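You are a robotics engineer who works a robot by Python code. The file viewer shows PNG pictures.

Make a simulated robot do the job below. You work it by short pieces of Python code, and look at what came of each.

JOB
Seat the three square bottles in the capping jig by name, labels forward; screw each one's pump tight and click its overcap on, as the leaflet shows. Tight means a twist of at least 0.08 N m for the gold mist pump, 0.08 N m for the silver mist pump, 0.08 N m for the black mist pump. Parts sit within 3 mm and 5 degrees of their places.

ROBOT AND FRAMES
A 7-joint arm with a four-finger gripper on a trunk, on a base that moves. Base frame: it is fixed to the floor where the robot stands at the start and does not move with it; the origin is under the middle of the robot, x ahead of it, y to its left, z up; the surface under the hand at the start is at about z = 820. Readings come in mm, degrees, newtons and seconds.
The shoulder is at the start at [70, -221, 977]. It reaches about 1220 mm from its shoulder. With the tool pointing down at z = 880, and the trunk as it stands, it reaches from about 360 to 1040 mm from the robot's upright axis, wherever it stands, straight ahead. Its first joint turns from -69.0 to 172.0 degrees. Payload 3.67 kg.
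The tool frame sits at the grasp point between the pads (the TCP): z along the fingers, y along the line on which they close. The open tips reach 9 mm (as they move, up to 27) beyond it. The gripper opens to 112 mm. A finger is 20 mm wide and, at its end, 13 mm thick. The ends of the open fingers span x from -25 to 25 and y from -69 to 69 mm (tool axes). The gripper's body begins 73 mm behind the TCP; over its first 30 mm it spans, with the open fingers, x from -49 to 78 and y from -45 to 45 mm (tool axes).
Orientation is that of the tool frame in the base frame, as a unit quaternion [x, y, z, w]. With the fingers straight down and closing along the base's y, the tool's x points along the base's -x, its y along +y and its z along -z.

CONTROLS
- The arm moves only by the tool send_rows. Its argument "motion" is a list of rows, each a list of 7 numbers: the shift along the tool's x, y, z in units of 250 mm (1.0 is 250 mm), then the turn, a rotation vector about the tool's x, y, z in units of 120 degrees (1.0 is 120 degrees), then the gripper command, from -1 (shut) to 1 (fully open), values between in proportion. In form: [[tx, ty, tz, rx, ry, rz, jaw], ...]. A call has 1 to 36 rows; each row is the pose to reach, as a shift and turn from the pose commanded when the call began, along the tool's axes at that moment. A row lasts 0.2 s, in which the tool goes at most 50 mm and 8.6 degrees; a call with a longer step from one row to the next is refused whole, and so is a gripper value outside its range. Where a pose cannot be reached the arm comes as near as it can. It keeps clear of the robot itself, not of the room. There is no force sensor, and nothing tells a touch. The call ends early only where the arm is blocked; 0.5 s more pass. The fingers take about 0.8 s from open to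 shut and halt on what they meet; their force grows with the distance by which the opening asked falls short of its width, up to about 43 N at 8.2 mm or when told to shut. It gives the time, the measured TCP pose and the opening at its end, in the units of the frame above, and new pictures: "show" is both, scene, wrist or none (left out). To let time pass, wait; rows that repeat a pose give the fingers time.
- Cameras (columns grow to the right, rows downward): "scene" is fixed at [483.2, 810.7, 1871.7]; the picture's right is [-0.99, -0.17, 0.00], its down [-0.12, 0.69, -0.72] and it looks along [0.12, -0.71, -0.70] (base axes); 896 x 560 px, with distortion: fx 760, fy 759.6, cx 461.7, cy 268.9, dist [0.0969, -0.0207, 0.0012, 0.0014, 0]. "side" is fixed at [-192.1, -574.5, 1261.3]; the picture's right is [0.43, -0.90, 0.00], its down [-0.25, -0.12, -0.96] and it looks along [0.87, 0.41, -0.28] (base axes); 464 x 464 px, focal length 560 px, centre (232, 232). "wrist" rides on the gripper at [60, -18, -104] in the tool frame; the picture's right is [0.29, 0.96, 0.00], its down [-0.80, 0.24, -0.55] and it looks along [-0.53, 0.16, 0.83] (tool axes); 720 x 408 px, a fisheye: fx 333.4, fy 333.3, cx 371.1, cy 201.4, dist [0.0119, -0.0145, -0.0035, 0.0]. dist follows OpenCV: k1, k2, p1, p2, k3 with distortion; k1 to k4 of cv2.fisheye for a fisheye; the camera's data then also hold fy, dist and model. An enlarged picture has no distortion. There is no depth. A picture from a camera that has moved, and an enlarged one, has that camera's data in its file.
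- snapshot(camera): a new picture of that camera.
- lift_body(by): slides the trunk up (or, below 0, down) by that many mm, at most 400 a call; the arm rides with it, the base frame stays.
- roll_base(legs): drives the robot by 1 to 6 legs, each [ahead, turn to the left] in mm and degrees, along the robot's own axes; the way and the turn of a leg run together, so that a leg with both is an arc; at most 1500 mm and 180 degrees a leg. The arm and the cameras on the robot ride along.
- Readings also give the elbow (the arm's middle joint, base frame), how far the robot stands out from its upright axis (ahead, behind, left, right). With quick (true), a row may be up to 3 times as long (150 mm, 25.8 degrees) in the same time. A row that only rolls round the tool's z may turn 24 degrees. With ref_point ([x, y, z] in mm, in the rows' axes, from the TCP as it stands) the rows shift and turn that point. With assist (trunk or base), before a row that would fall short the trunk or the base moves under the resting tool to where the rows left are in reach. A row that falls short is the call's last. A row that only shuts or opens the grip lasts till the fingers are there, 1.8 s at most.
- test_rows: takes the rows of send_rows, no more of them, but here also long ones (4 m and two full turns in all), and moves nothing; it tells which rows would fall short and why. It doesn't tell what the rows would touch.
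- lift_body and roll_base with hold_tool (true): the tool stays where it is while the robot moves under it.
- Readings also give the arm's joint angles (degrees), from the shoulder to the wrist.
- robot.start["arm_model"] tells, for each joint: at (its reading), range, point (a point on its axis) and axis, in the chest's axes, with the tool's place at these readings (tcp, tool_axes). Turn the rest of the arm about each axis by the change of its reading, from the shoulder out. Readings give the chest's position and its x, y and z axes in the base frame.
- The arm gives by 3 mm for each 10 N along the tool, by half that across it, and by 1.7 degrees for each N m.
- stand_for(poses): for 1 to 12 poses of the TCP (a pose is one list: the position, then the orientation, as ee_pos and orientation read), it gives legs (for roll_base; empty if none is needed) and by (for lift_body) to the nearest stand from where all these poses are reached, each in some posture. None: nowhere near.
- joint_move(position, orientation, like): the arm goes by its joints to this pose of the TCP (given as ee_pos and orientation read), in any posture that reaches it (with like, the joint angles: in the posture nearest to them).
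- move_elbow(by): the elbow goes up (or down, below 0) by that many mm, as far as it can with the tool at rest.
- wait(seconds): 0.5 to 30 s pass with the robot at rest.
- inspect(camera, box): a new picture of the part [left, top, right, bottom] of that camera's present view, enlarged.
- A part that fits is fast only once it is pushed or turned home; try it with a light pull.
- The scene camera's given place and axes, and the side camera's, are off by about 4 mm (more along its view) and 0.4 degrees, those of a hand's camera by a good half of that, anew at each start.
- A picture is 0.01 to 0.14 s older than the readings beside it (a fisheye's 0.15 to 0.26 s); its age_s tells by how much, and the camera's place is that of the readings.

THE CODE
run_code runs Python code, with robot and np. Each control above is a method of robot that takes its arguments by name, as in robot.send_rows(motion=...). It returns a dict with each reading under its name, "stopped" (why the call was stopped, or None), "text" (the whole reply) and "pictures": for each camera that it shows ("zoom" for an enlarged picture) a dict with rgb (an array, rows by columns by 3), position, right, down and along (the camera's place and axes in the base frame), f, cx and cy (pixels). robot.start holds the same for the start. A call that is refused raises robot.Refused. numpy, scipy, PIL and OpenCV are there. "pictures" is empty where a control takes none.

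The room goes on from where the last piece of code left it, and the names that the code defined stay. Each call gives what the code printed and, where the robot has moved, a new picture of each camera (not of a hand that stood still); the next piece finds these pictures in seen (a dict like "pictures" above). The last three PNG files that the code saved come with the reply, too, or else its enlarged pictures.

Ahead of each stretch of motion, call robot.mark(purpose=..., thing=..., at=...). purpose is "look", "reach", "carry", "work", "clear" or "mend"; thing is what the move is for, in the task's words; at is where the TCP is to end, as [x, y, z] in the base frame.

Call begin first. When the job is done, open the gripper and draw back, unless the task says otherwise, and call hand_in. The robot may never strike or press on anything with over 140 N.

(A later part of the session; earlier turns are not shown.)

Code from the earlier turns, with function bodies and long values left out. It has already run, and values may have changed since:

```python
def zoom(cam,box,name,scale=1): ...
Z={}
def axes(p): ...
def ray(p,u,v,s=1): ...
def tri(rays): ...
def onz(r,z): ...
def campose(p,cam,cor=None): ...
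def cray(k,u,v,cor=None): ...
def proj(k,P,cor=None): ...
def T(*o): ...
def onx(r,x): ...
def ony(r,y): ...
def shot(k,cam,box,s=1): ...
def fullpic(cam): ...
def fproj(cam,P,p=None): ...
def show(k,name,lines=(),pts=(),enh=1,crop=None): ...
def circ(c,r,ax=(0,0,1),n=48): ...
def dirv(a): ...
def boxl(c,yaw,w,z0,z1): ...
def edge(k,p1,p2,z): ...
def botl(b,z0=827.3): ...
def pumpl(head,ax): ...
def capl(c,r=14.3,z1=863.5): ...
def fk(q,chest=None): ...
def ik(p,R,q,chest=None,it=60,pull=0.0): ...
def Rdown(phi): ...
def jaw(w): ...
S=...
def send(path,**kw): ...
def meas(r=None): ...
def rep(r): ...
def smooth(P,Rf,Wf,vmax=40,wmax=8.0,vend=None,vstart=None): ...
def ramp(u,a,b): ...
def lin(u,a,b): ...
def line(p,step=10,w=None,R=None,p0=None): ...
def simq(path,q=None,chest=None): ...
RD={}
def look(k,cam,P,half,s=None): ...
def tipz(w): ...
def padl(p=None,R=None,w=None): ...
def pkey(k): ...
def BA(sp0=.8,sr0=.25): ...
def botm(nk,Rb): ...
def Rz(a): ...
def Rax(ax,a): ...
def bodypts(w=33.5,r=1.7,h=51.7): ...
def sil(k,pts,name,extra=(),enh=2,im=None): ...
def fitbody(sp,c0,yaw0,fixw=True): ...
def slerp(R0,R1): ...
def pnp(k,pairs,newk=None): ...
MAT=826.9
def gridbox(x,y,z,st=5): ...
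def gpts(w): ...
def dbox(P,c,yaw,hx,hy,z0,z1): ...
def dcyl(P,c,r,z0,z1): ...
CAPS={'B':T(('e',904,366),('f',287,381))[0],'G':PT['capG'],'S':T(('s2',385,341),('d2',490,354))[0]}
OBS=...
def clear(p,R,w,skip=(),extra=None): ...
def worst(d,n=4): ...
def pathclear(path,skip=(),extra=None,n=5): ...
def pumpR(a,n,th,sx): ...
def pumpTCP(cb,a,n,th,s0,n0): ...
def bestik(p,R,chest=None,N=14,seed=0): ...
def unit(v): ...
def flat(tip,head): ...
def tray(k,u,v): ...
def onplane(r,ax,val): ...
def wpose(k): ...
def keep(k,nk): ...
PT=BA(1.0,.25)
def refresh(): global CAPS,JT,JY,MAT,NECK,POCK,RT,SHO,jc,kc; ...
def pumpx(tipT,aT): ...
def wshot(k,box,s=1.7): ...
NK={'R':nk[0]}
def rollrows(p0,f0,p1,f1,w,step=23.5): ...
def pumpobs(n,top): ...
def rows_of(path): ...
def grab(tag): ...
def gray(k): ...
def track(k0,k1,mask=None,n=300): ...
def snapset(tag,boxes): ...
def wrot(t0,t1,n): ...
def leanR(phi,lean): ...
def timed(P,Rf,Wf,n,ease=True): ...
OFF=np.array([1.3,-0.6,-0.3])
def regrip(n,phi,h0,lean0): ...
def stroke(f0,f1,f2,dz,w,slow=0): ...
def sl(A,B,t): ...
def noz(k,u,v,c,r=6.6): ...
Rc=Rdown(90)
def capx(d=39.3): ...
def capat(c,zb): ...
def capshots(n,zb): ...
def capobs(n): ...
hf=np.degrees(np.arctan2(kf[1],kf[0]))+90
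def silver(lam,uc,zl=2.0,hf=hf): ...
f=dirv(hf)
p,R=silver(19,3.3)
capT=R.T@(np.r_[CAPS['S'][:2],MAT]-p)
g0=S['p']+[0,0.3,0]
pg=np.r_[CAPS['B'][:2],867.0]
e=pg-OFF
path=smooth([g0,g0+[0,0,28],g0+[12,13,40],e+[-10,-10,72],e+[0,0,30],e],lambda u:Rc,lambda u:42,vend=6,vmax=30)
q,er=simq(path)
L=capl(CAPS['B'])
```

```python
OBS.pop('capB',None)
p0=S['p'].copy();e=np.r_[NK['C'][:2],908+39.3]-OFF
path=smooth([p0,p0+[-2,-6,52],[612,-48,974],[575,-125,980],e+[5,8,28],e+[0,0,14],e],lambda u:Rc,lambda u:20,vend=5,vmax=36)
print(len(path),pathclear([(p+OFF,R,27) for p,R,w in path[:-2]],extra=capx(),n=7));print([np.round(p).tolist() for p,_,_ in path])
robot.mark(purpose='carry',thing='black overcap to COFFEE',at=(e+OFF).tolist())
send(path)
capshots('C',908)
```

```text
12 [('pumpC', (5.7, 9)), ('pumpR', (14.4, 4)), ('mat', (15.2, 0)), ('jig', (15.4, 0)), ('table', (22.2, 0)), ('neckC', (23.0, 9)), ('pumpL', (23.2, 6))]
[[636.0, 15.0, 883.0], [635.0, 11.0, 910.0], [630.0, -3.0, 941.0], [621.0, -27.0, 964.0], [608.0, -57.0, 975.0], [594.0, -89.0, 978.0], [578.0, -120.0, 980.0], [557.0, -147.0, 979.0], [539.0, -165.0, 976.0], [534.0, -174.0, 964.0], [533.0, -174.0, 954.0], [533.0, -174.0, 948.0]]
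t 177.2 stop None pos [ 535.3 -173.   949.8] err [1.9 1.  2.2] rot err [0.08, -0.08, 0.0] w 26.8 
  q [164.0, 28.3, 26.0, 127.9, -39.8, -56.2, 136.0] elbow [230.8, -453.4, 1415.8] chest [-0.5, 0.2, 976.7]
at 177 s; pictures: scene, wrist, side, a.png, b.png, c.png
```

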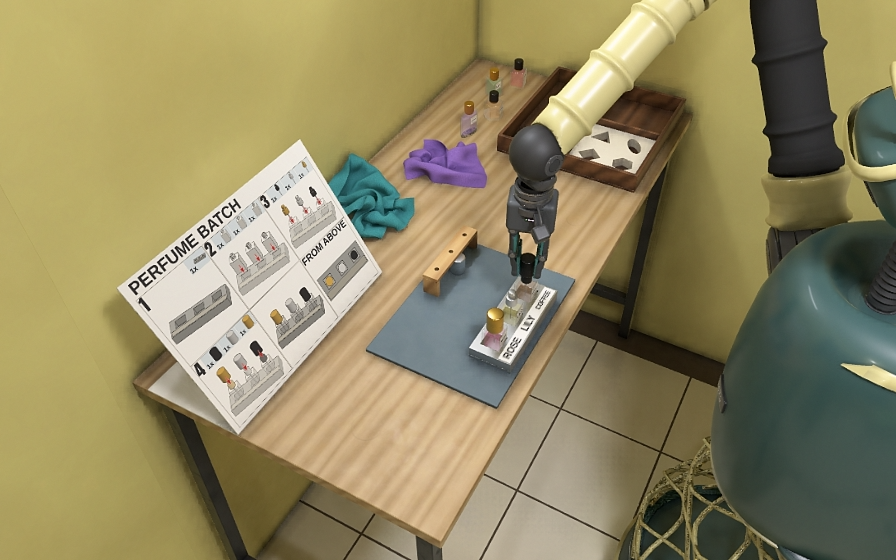

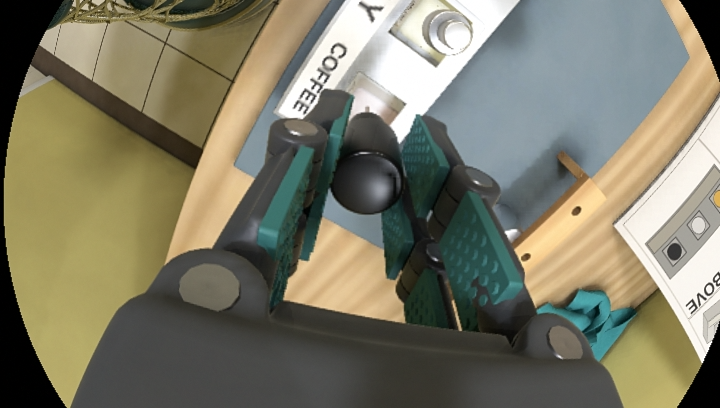

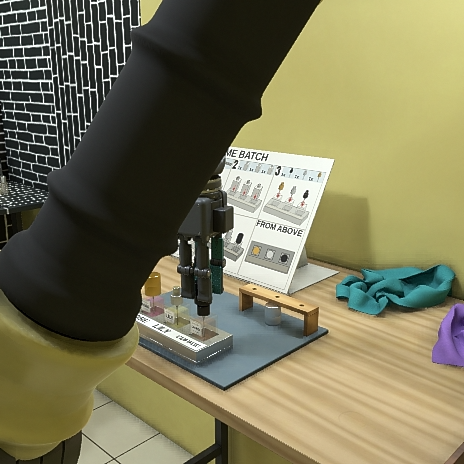

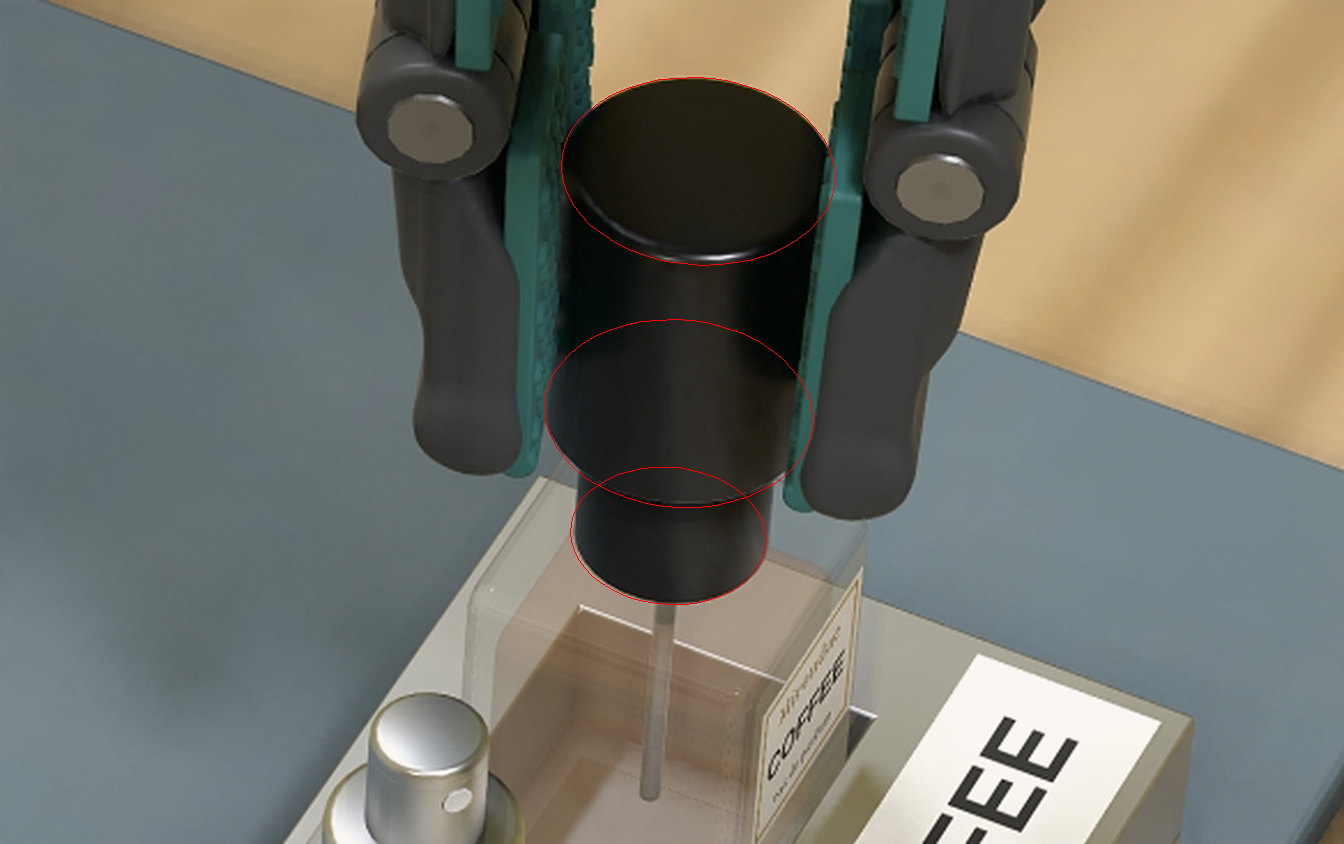

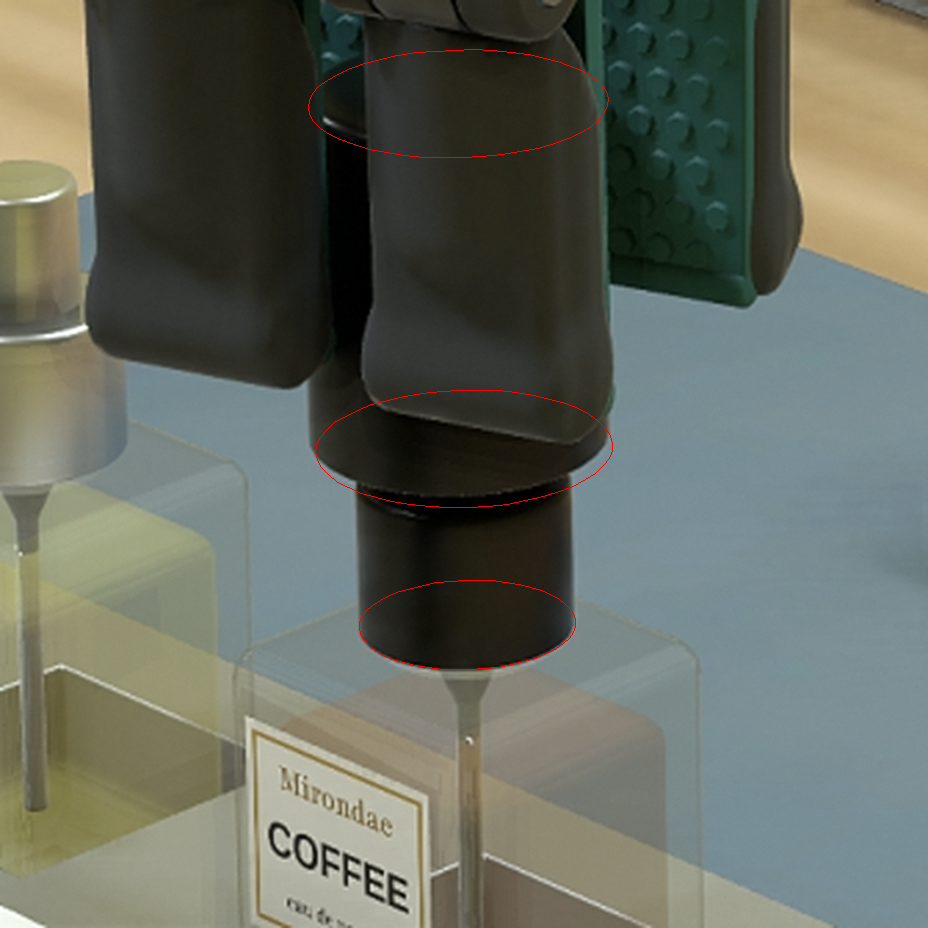

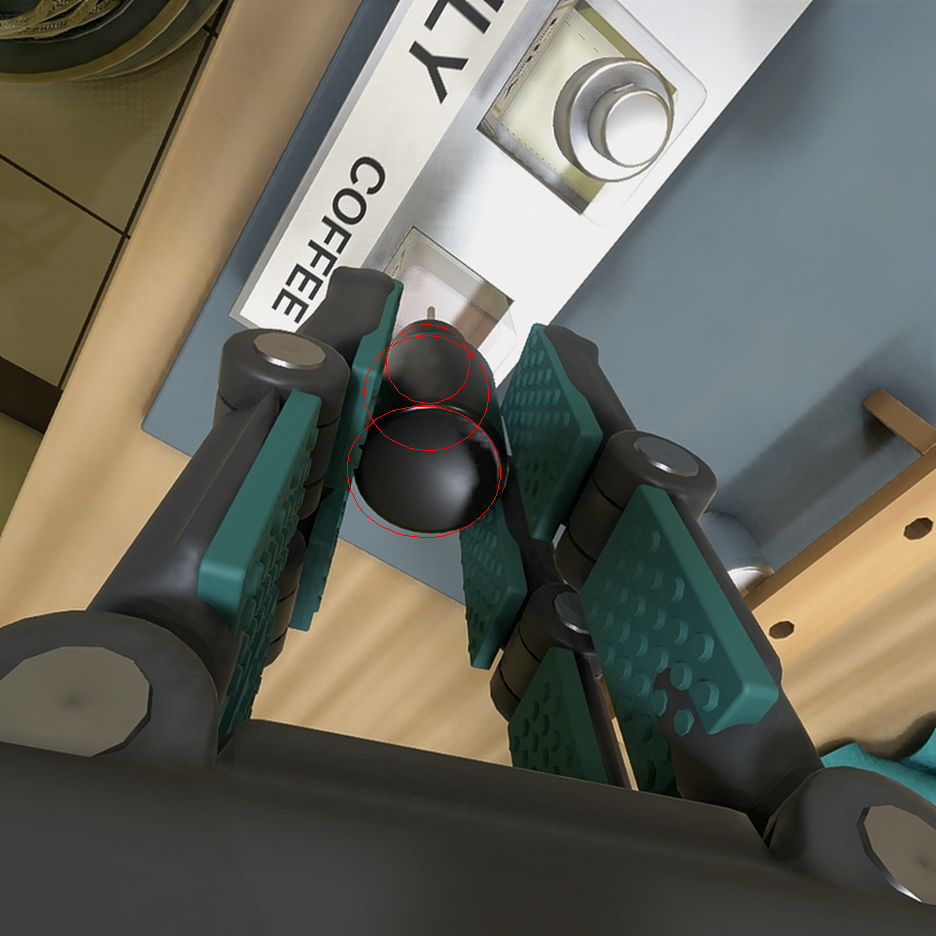

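```python
p0=S['p']+[0,-0.3,0]
robot.mark(purpose='work',thing='click the black overcap onto COFFEE',at=np.r_[NK['C'][:2],928].tolist())
send([(p0-[0,0,d],Rc,18.5) for d in (3,7,12,16.5,20,23,25.7)])
capshots('C',888)
```

```text
t 178.8 stop None pos [ 533.1 -174.7  927.5] err [-0.3 -0.4  5.6] rot err [-0.0, -0.16, -0.16] w 26.8 
  q [162.7, 27.9, 25.1, 129.2, -41.6, -53.4, 137.0] elbow [238.6, -451.9, 1414.1] chest [-0.3, 1.0, 976.8]
at 179 s; pictures: scene, wrist, side, a.png, b.png, c.png
```

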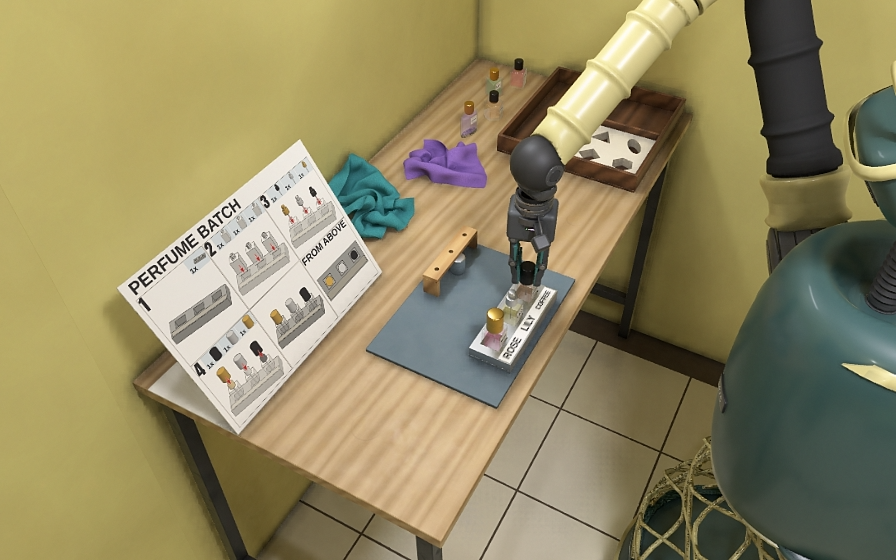

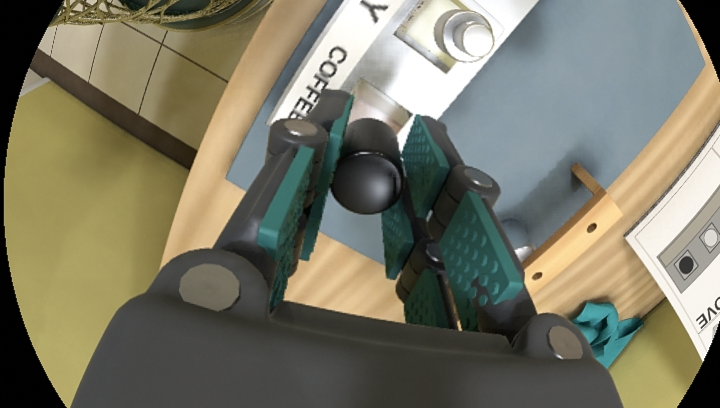

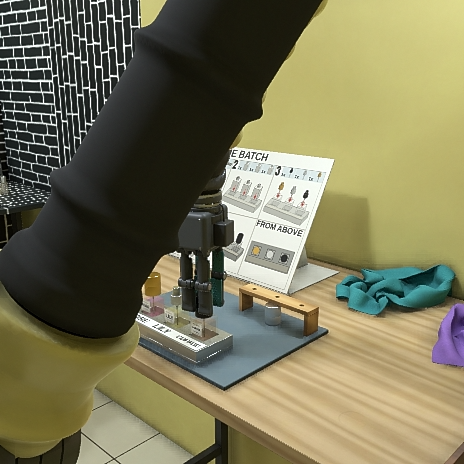

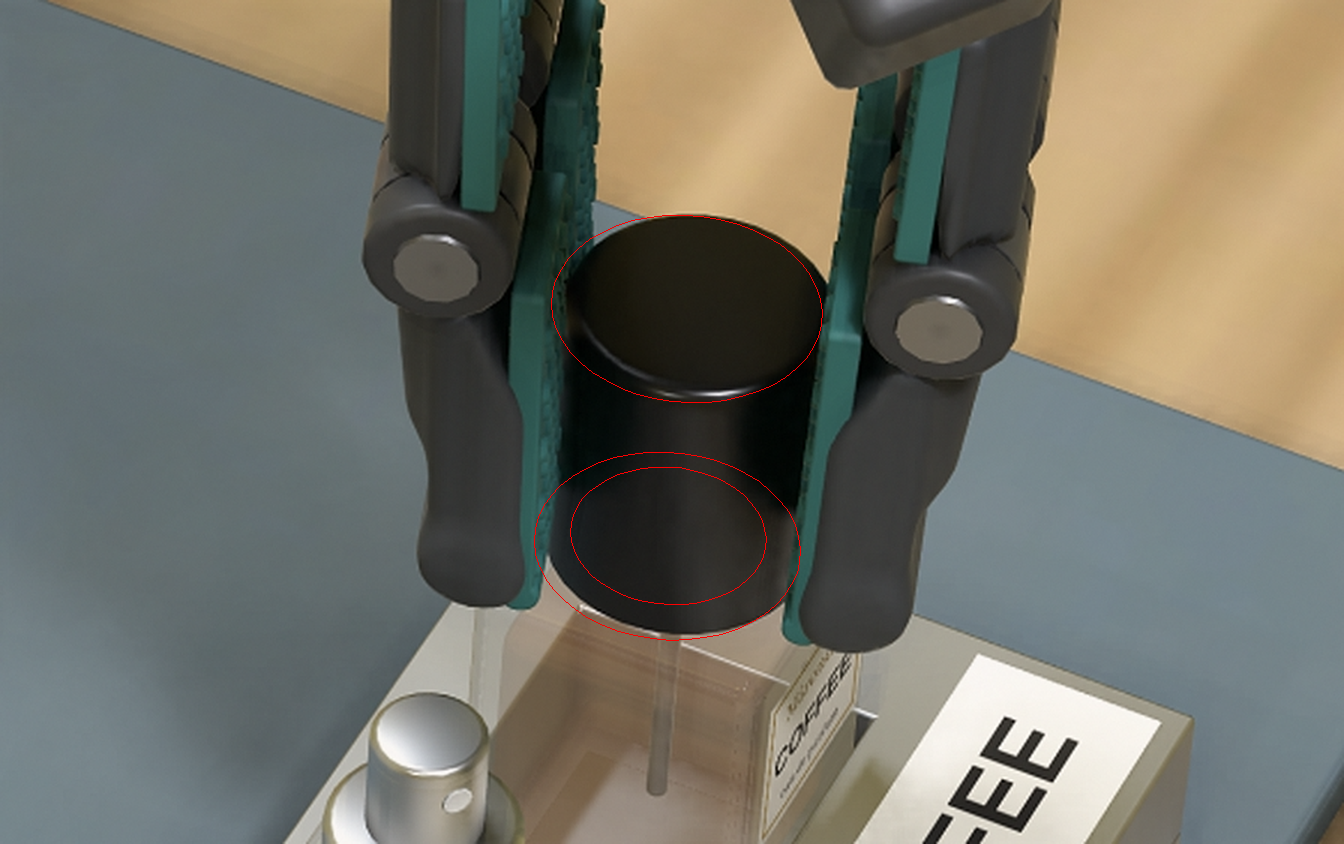

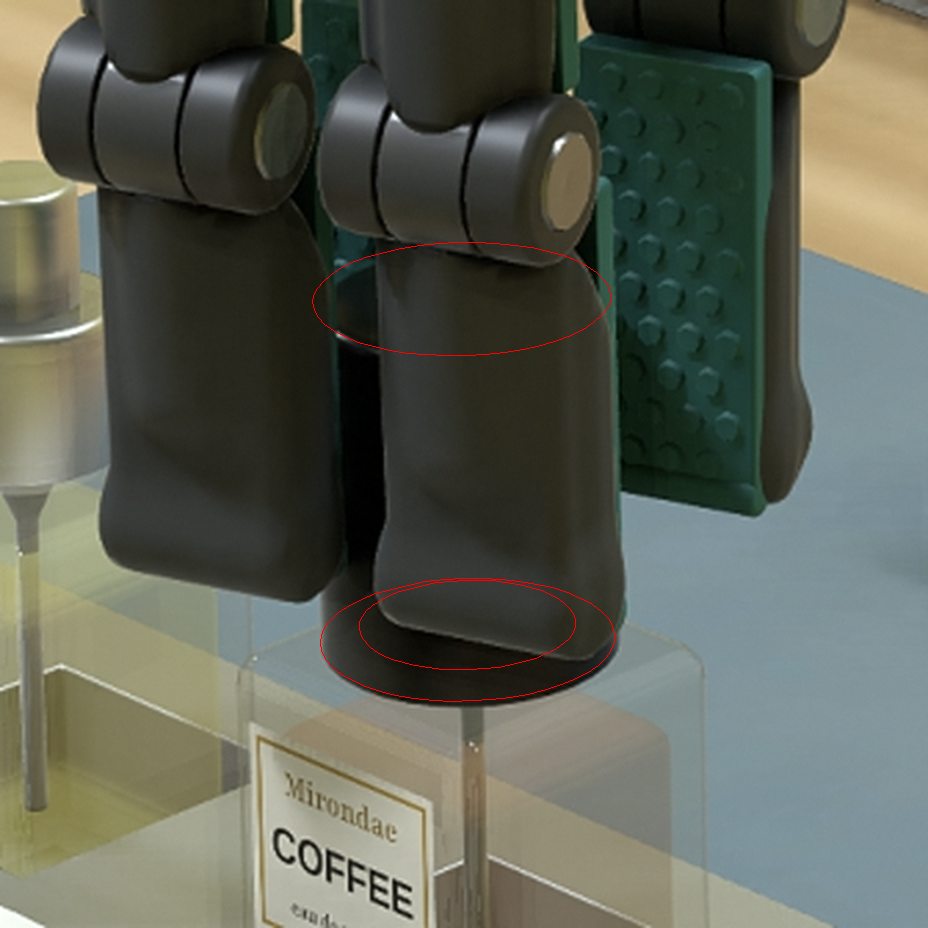

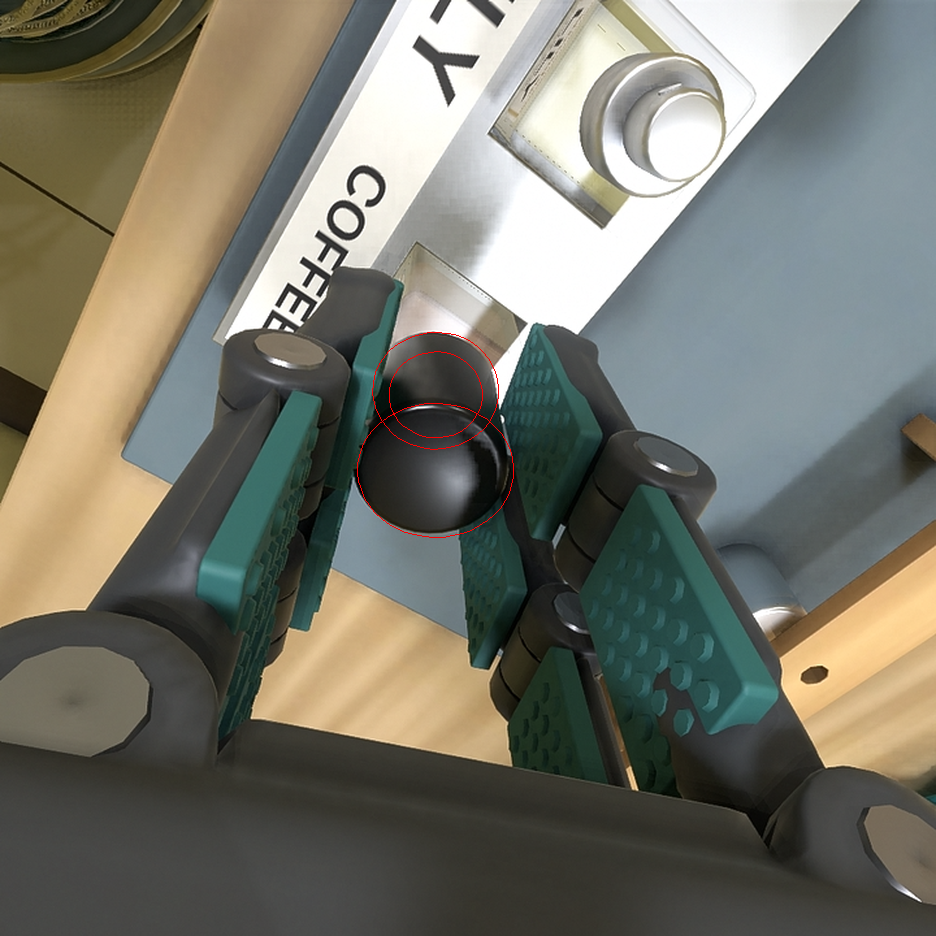

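```python
p1=S['p']+[0.3,0,0];p1[2]=931.3
robot.mark(purpose='work',thing='light pull on the black overcap',at=(p1+OFF).tolist())
send([(p1-[0,0,4],Rc,18.5),(p1,Rc,18.5)])
look('s1','scene',NK['C']+[0,0,5],45);look('d1','side',NK['C']+[0,0,5],45)
L=capat(NK['C'],888);show('s1','a.png',lines=L);show('d1','b.png',lines=L)
```

```text
t 179.6 stop None pos [ 535.  -175.5  931.9] err [ 1.3 -1.2  0.6] rot err [0.08, -0.08, -0.16] w 26.8 
  q [162.9, 28.4, 25.5, 128.9, -41.4, -54.4, 137.0] elbow [235.7, -453.6, 1411.4] chest [0.1, 0.6, 975.9]
at 180 s; pictures: scene, wrist, side, a.png, b.png
```

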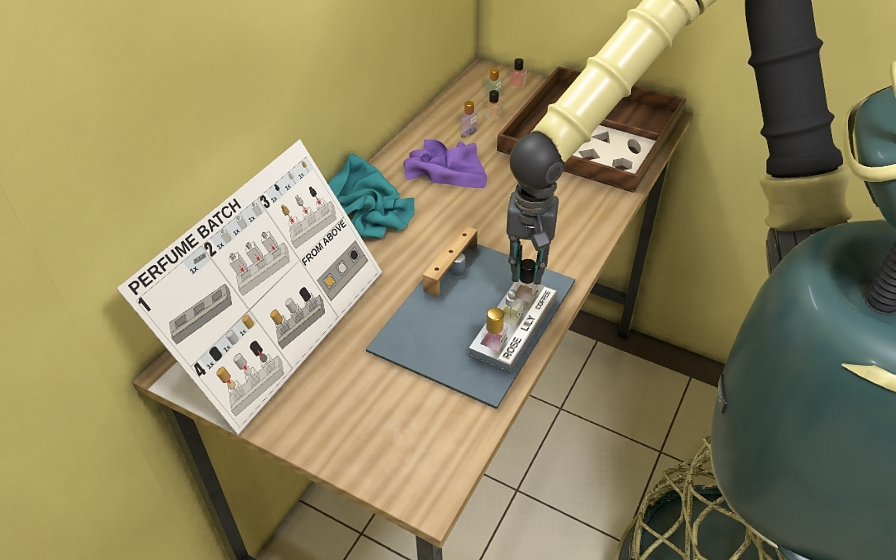

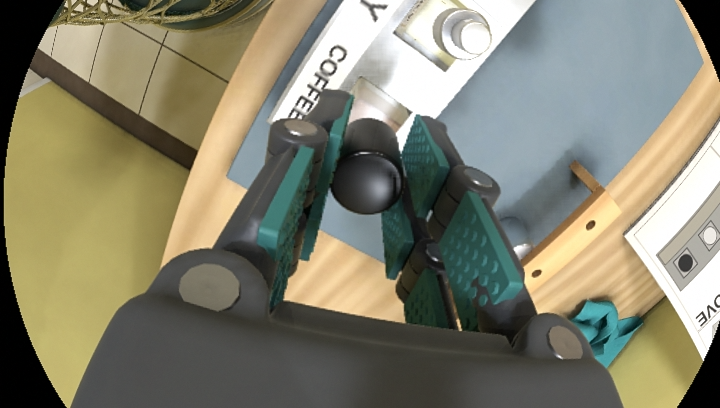

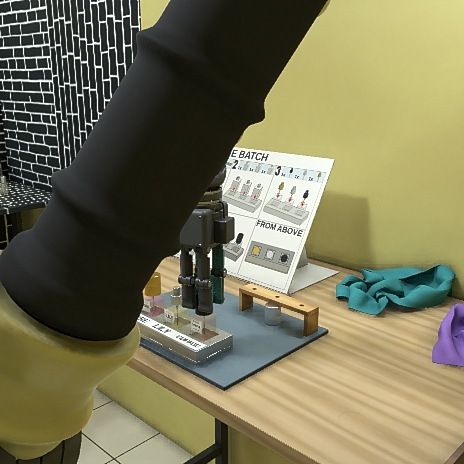

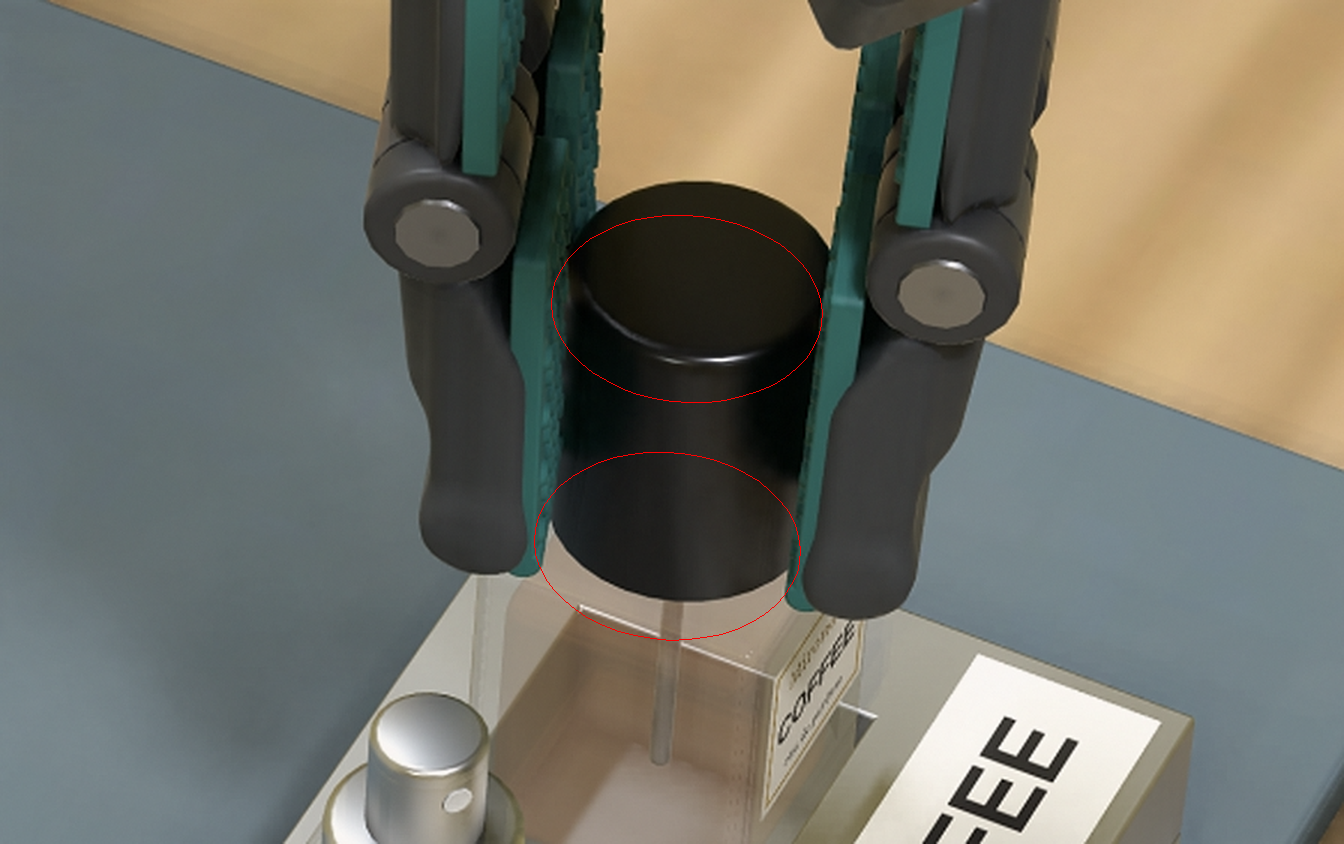

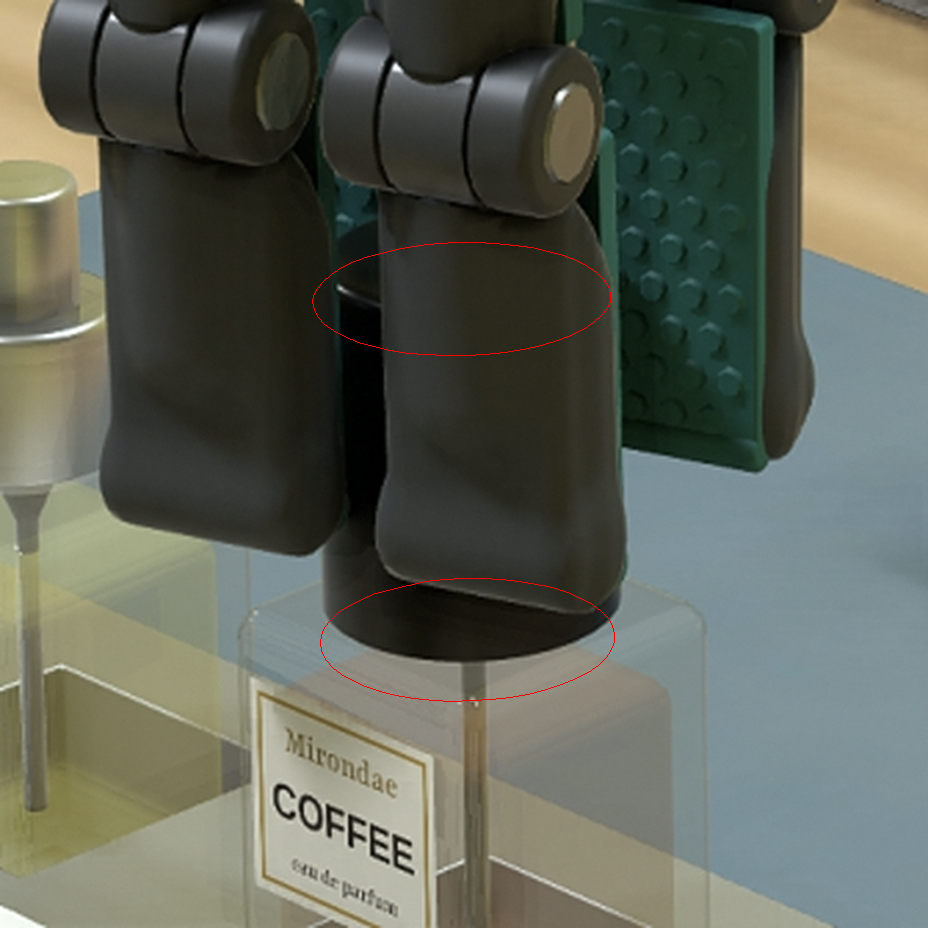

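```python
print('COFFEE yaw',edge('d1',(252,675),(436,756),883.5)[0]+270)
g0=S['p'].copy();g0[2]=926.3
robot.mark(purpose='clear',thing='black overcap on COFFEE',at=(g0+OFF).tolist())
send([(g0,Rc,18.5),(g0,Rc,42)])
NK['C']=np.array([533.9,-175.5,901.]);capobs('C')
lam=19;ps,Rs=silver(lam,3.3);zt=Rs[:,2]
pre=ps+f*7+[0,0,4]-OFF
path=smooth([g0,g0+[0,0,28],g0+[16,-6,42],pre-zt*72+[0,0,6],pre-zt*32,pre],lambda u:sl(Rc,Rs,lin(u,.3,.75)),lambda u:42-3*lin(u,.4,.7),vend=5,vmax=30,wmax=8.4)
print(len(path),pathclear([(p+OFF,R,w) for p,R,w in path],n=7));print([np.round(p).tolist() for p,_,_ in path]);q,er=simq(path);print(er,np.round(q[-1]))
print([clear(p+OFF,R,w)['pumpC'] for p,R,w in path])
print(robot.test_rows(motion=rows_of(path))['text'][:100])
```

```text
COFFEE yaw 161.13393489939455
t 180.2 stop None pos [ 532.  -175.3  927.9] err [-1.7 -1.   1.6] rot err [0.16, -0.0, -0.16] w 41.3 
  q [162.7, 28.3, 25.2, 129.1, -41.6, -53.8, 137.0] elbow [239.4, -454.3, 1412.7] chest [0.1, 0.5, 976.1]
14 [('capS', (5.5, 13)), ('mat', (6.0, 13)), ('pumpC', (6.0, 0)), ('rack', (6.9, 13)), ('table', (13.0, 13)), ('neckC', (19.1, 0)), ('pumpL', (27.6, 0))]
[[534.0, -174.0, 943.0], [539.0, -176.0, 964.0], [545.0, -178.0, 967.0], [551.0, -181.0, 968.0], [567.0, -190.0, 965.0], [588.0, -204.0, 957.0], [607.0, -216.0, 948.0], [616.0, -221.0, 939.0], [620.0, -223.0, 929.0], [623.0, -223.0, 916.0], [626.0, -225.0, 900.0], [631.0, -226.0, 884.0], [635.0, -227.0, 874.0], [637.0, -228.0, 868.0]]
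3.6501372811258873e-06 [153.  33.  25. 128. -78. -48.  86.]
[6.0, 13.7, 15.8, 14.8, 9.6, 20.1, 44.2, 54.0, 57.2, 54.5, 43.4, 28.8, 20.9, 16.6]
every row is in reach
at 180 s; pictures: scene, wrist, side
```

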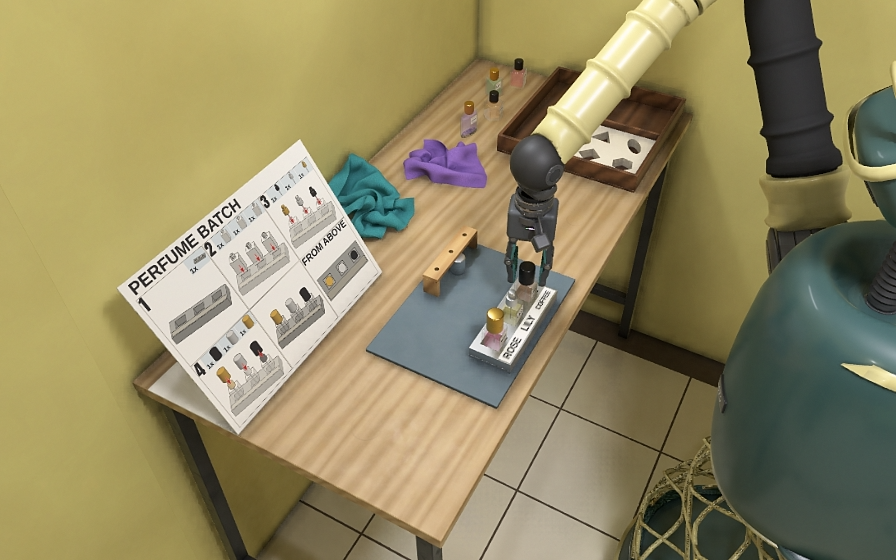

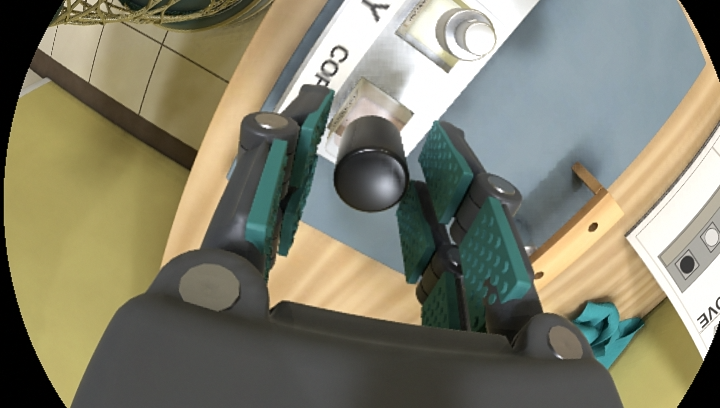

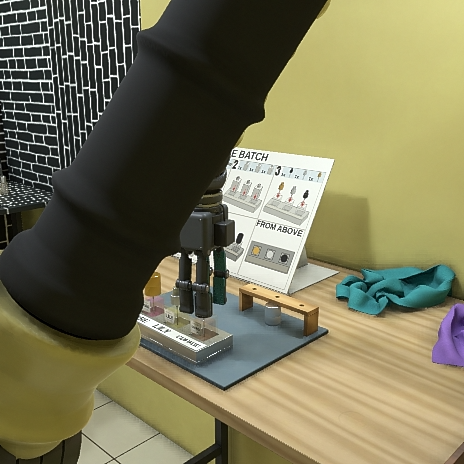

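```python
path=smooth([g0,g0+[0.5,0,28],g0+[18,-7,47],pre-zt*74+[0,0,10],pre-zt*32,pre],lambda u:sl(Rc,Rs,lin(u,.3,.75)),lambda u:42-3*lin(u,.4,.7),vend=5,vmax=30,wmax=8.4)
print(len(path),pathclear([(p+OFF,R,w) for p,R,w in path],n=5),[clear(p+OFF,R,w)['pumpC'] for p,R,w in path])
robot.mark(purpose='reach',thing='silver overcap',at=ps.tolist())
send(path)
cs=np.r_[CAPS['S'][:2],848]
look('s1','scene',cs+[-10,0,0],48);look('d1','side',cs+[-10,0,0],48)
wshot('w1',[180,10,560,390],1.3)
rk=[[PT['kFL'],PT['kFR']],[PT['kFL']-[0,0,6],PT['kFR']-[0,0,6]]]
L=capl(CAPS['S'])+padl(S['p']+OFF,S['R'],S['last']['grip_width'])+rk
show('s1','a.png',lines=L);show('d1','b.png',lines=L);show('w1','c.png',lines=L)
```

```text
15 [('capS', (5.5, 14)), ('pumpC', (5.9, 0)), ('mat', (6.0, 14)), ('rack', (6.9, 14)), ('table', (13.0, 14))] [5.9, 14.9, 19.7, 20.4, 17.2, 13.7, 34.2, 51.8, 57.2, 59.3, 52.8, 40.2, 27.6, 20.5, 16.6]
t 183.6 stop None pos [ 638.  -227.1  867.3] err [ 1.2  1.  -0.7] rot err [-0.05, -0.24, -0.08] w 39.7 
  q [151.6, 34.8, 27.2, 127.5, -79.7, -50.1, 87.1] elbow [308.4, -504.8, 1343.1] chest [0.3, 0.3, 976.2]
at 184 s; pictures: scene, wrist, side, a.png, b.png, c.png
```

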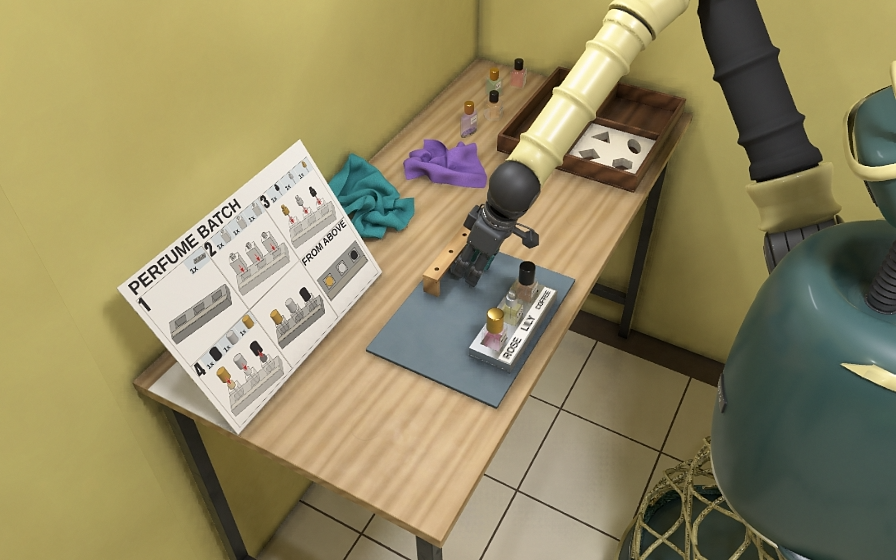

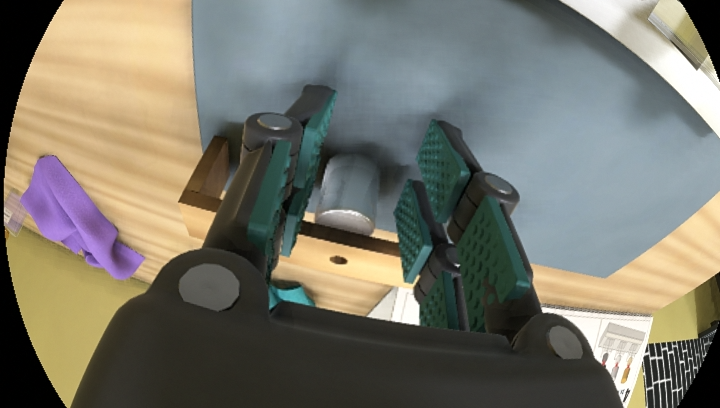

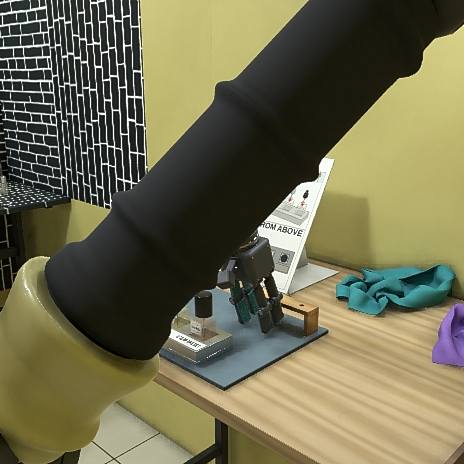

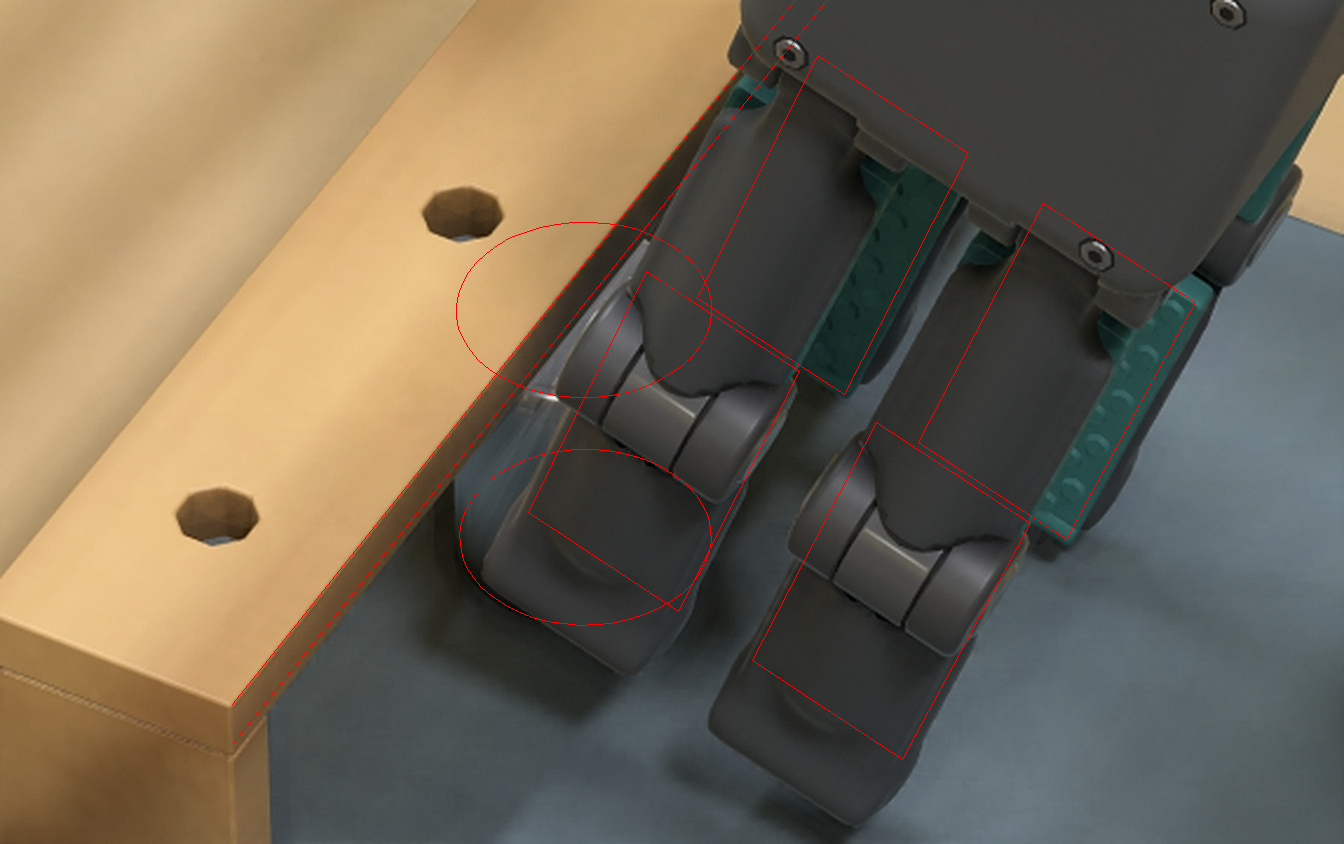

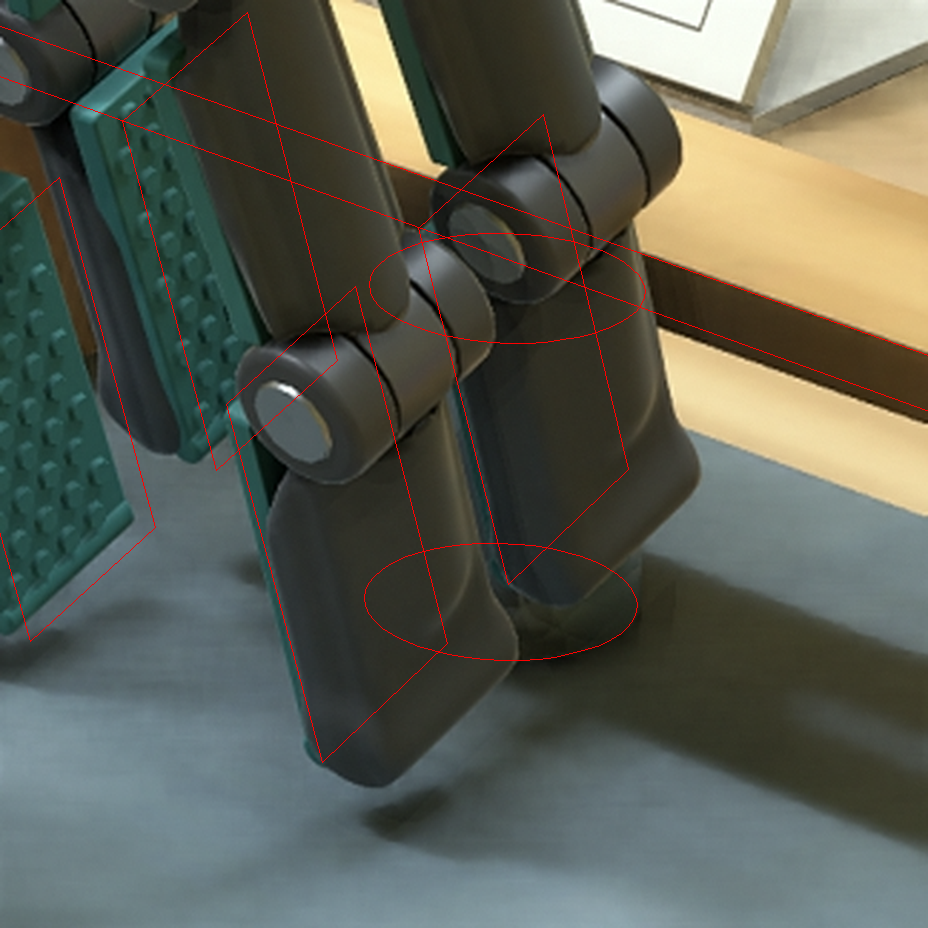

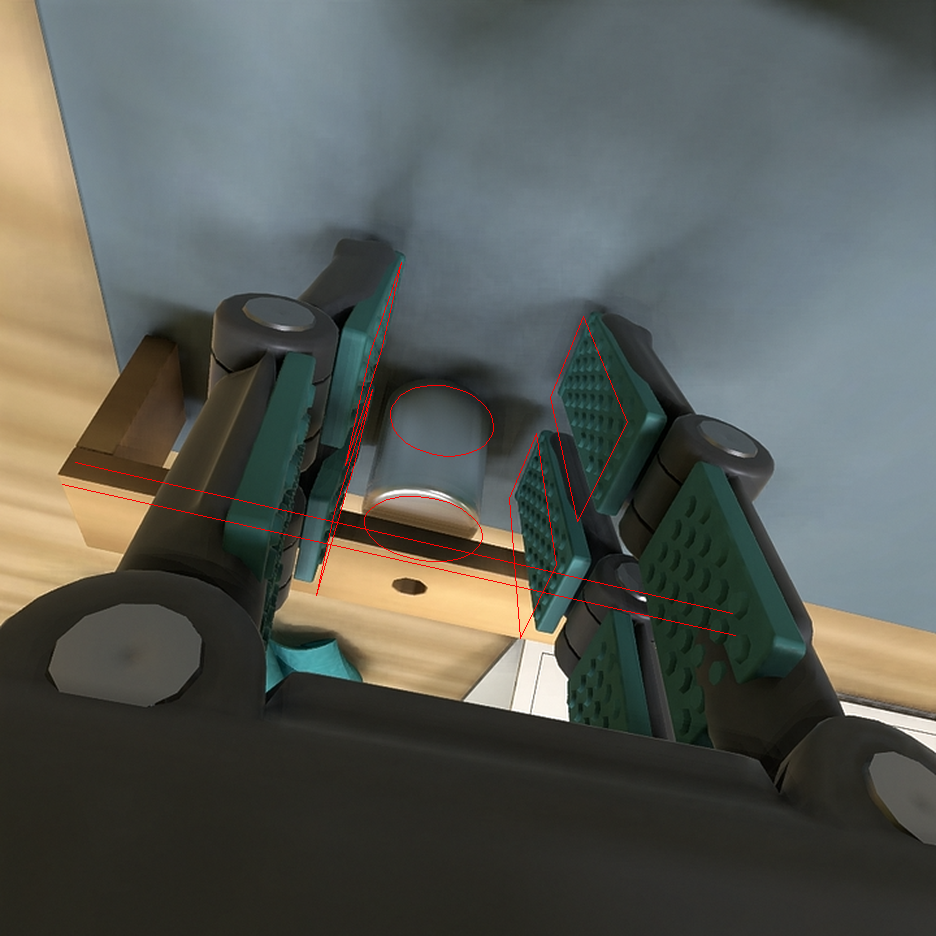

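```python
wshot('w1',[170,90,450,330],1.3)
L=capl(CAPS['S'])+rk
show('w1','c.png',lines=L,pts=[PT['kFR'],PT['kBR'],PT['h2'],PT['h3']])
print(Z['w1']['rgb'].shape,RD['w1'][0],S['p']+OFF,[proj('w1',PT[k]) for k in('kFR','kBR','h2')])
show('w1','b.png')
```

```text
(720, 720, 3) [ 636.7 -227.6  866.3] [ 638.1 -228.7  867.7] [array([ 81.9, 454.2]), array([124.6, 559.5]), array([608.7, 620.8])]
at 184 s; pictures: c.png, b.png
```

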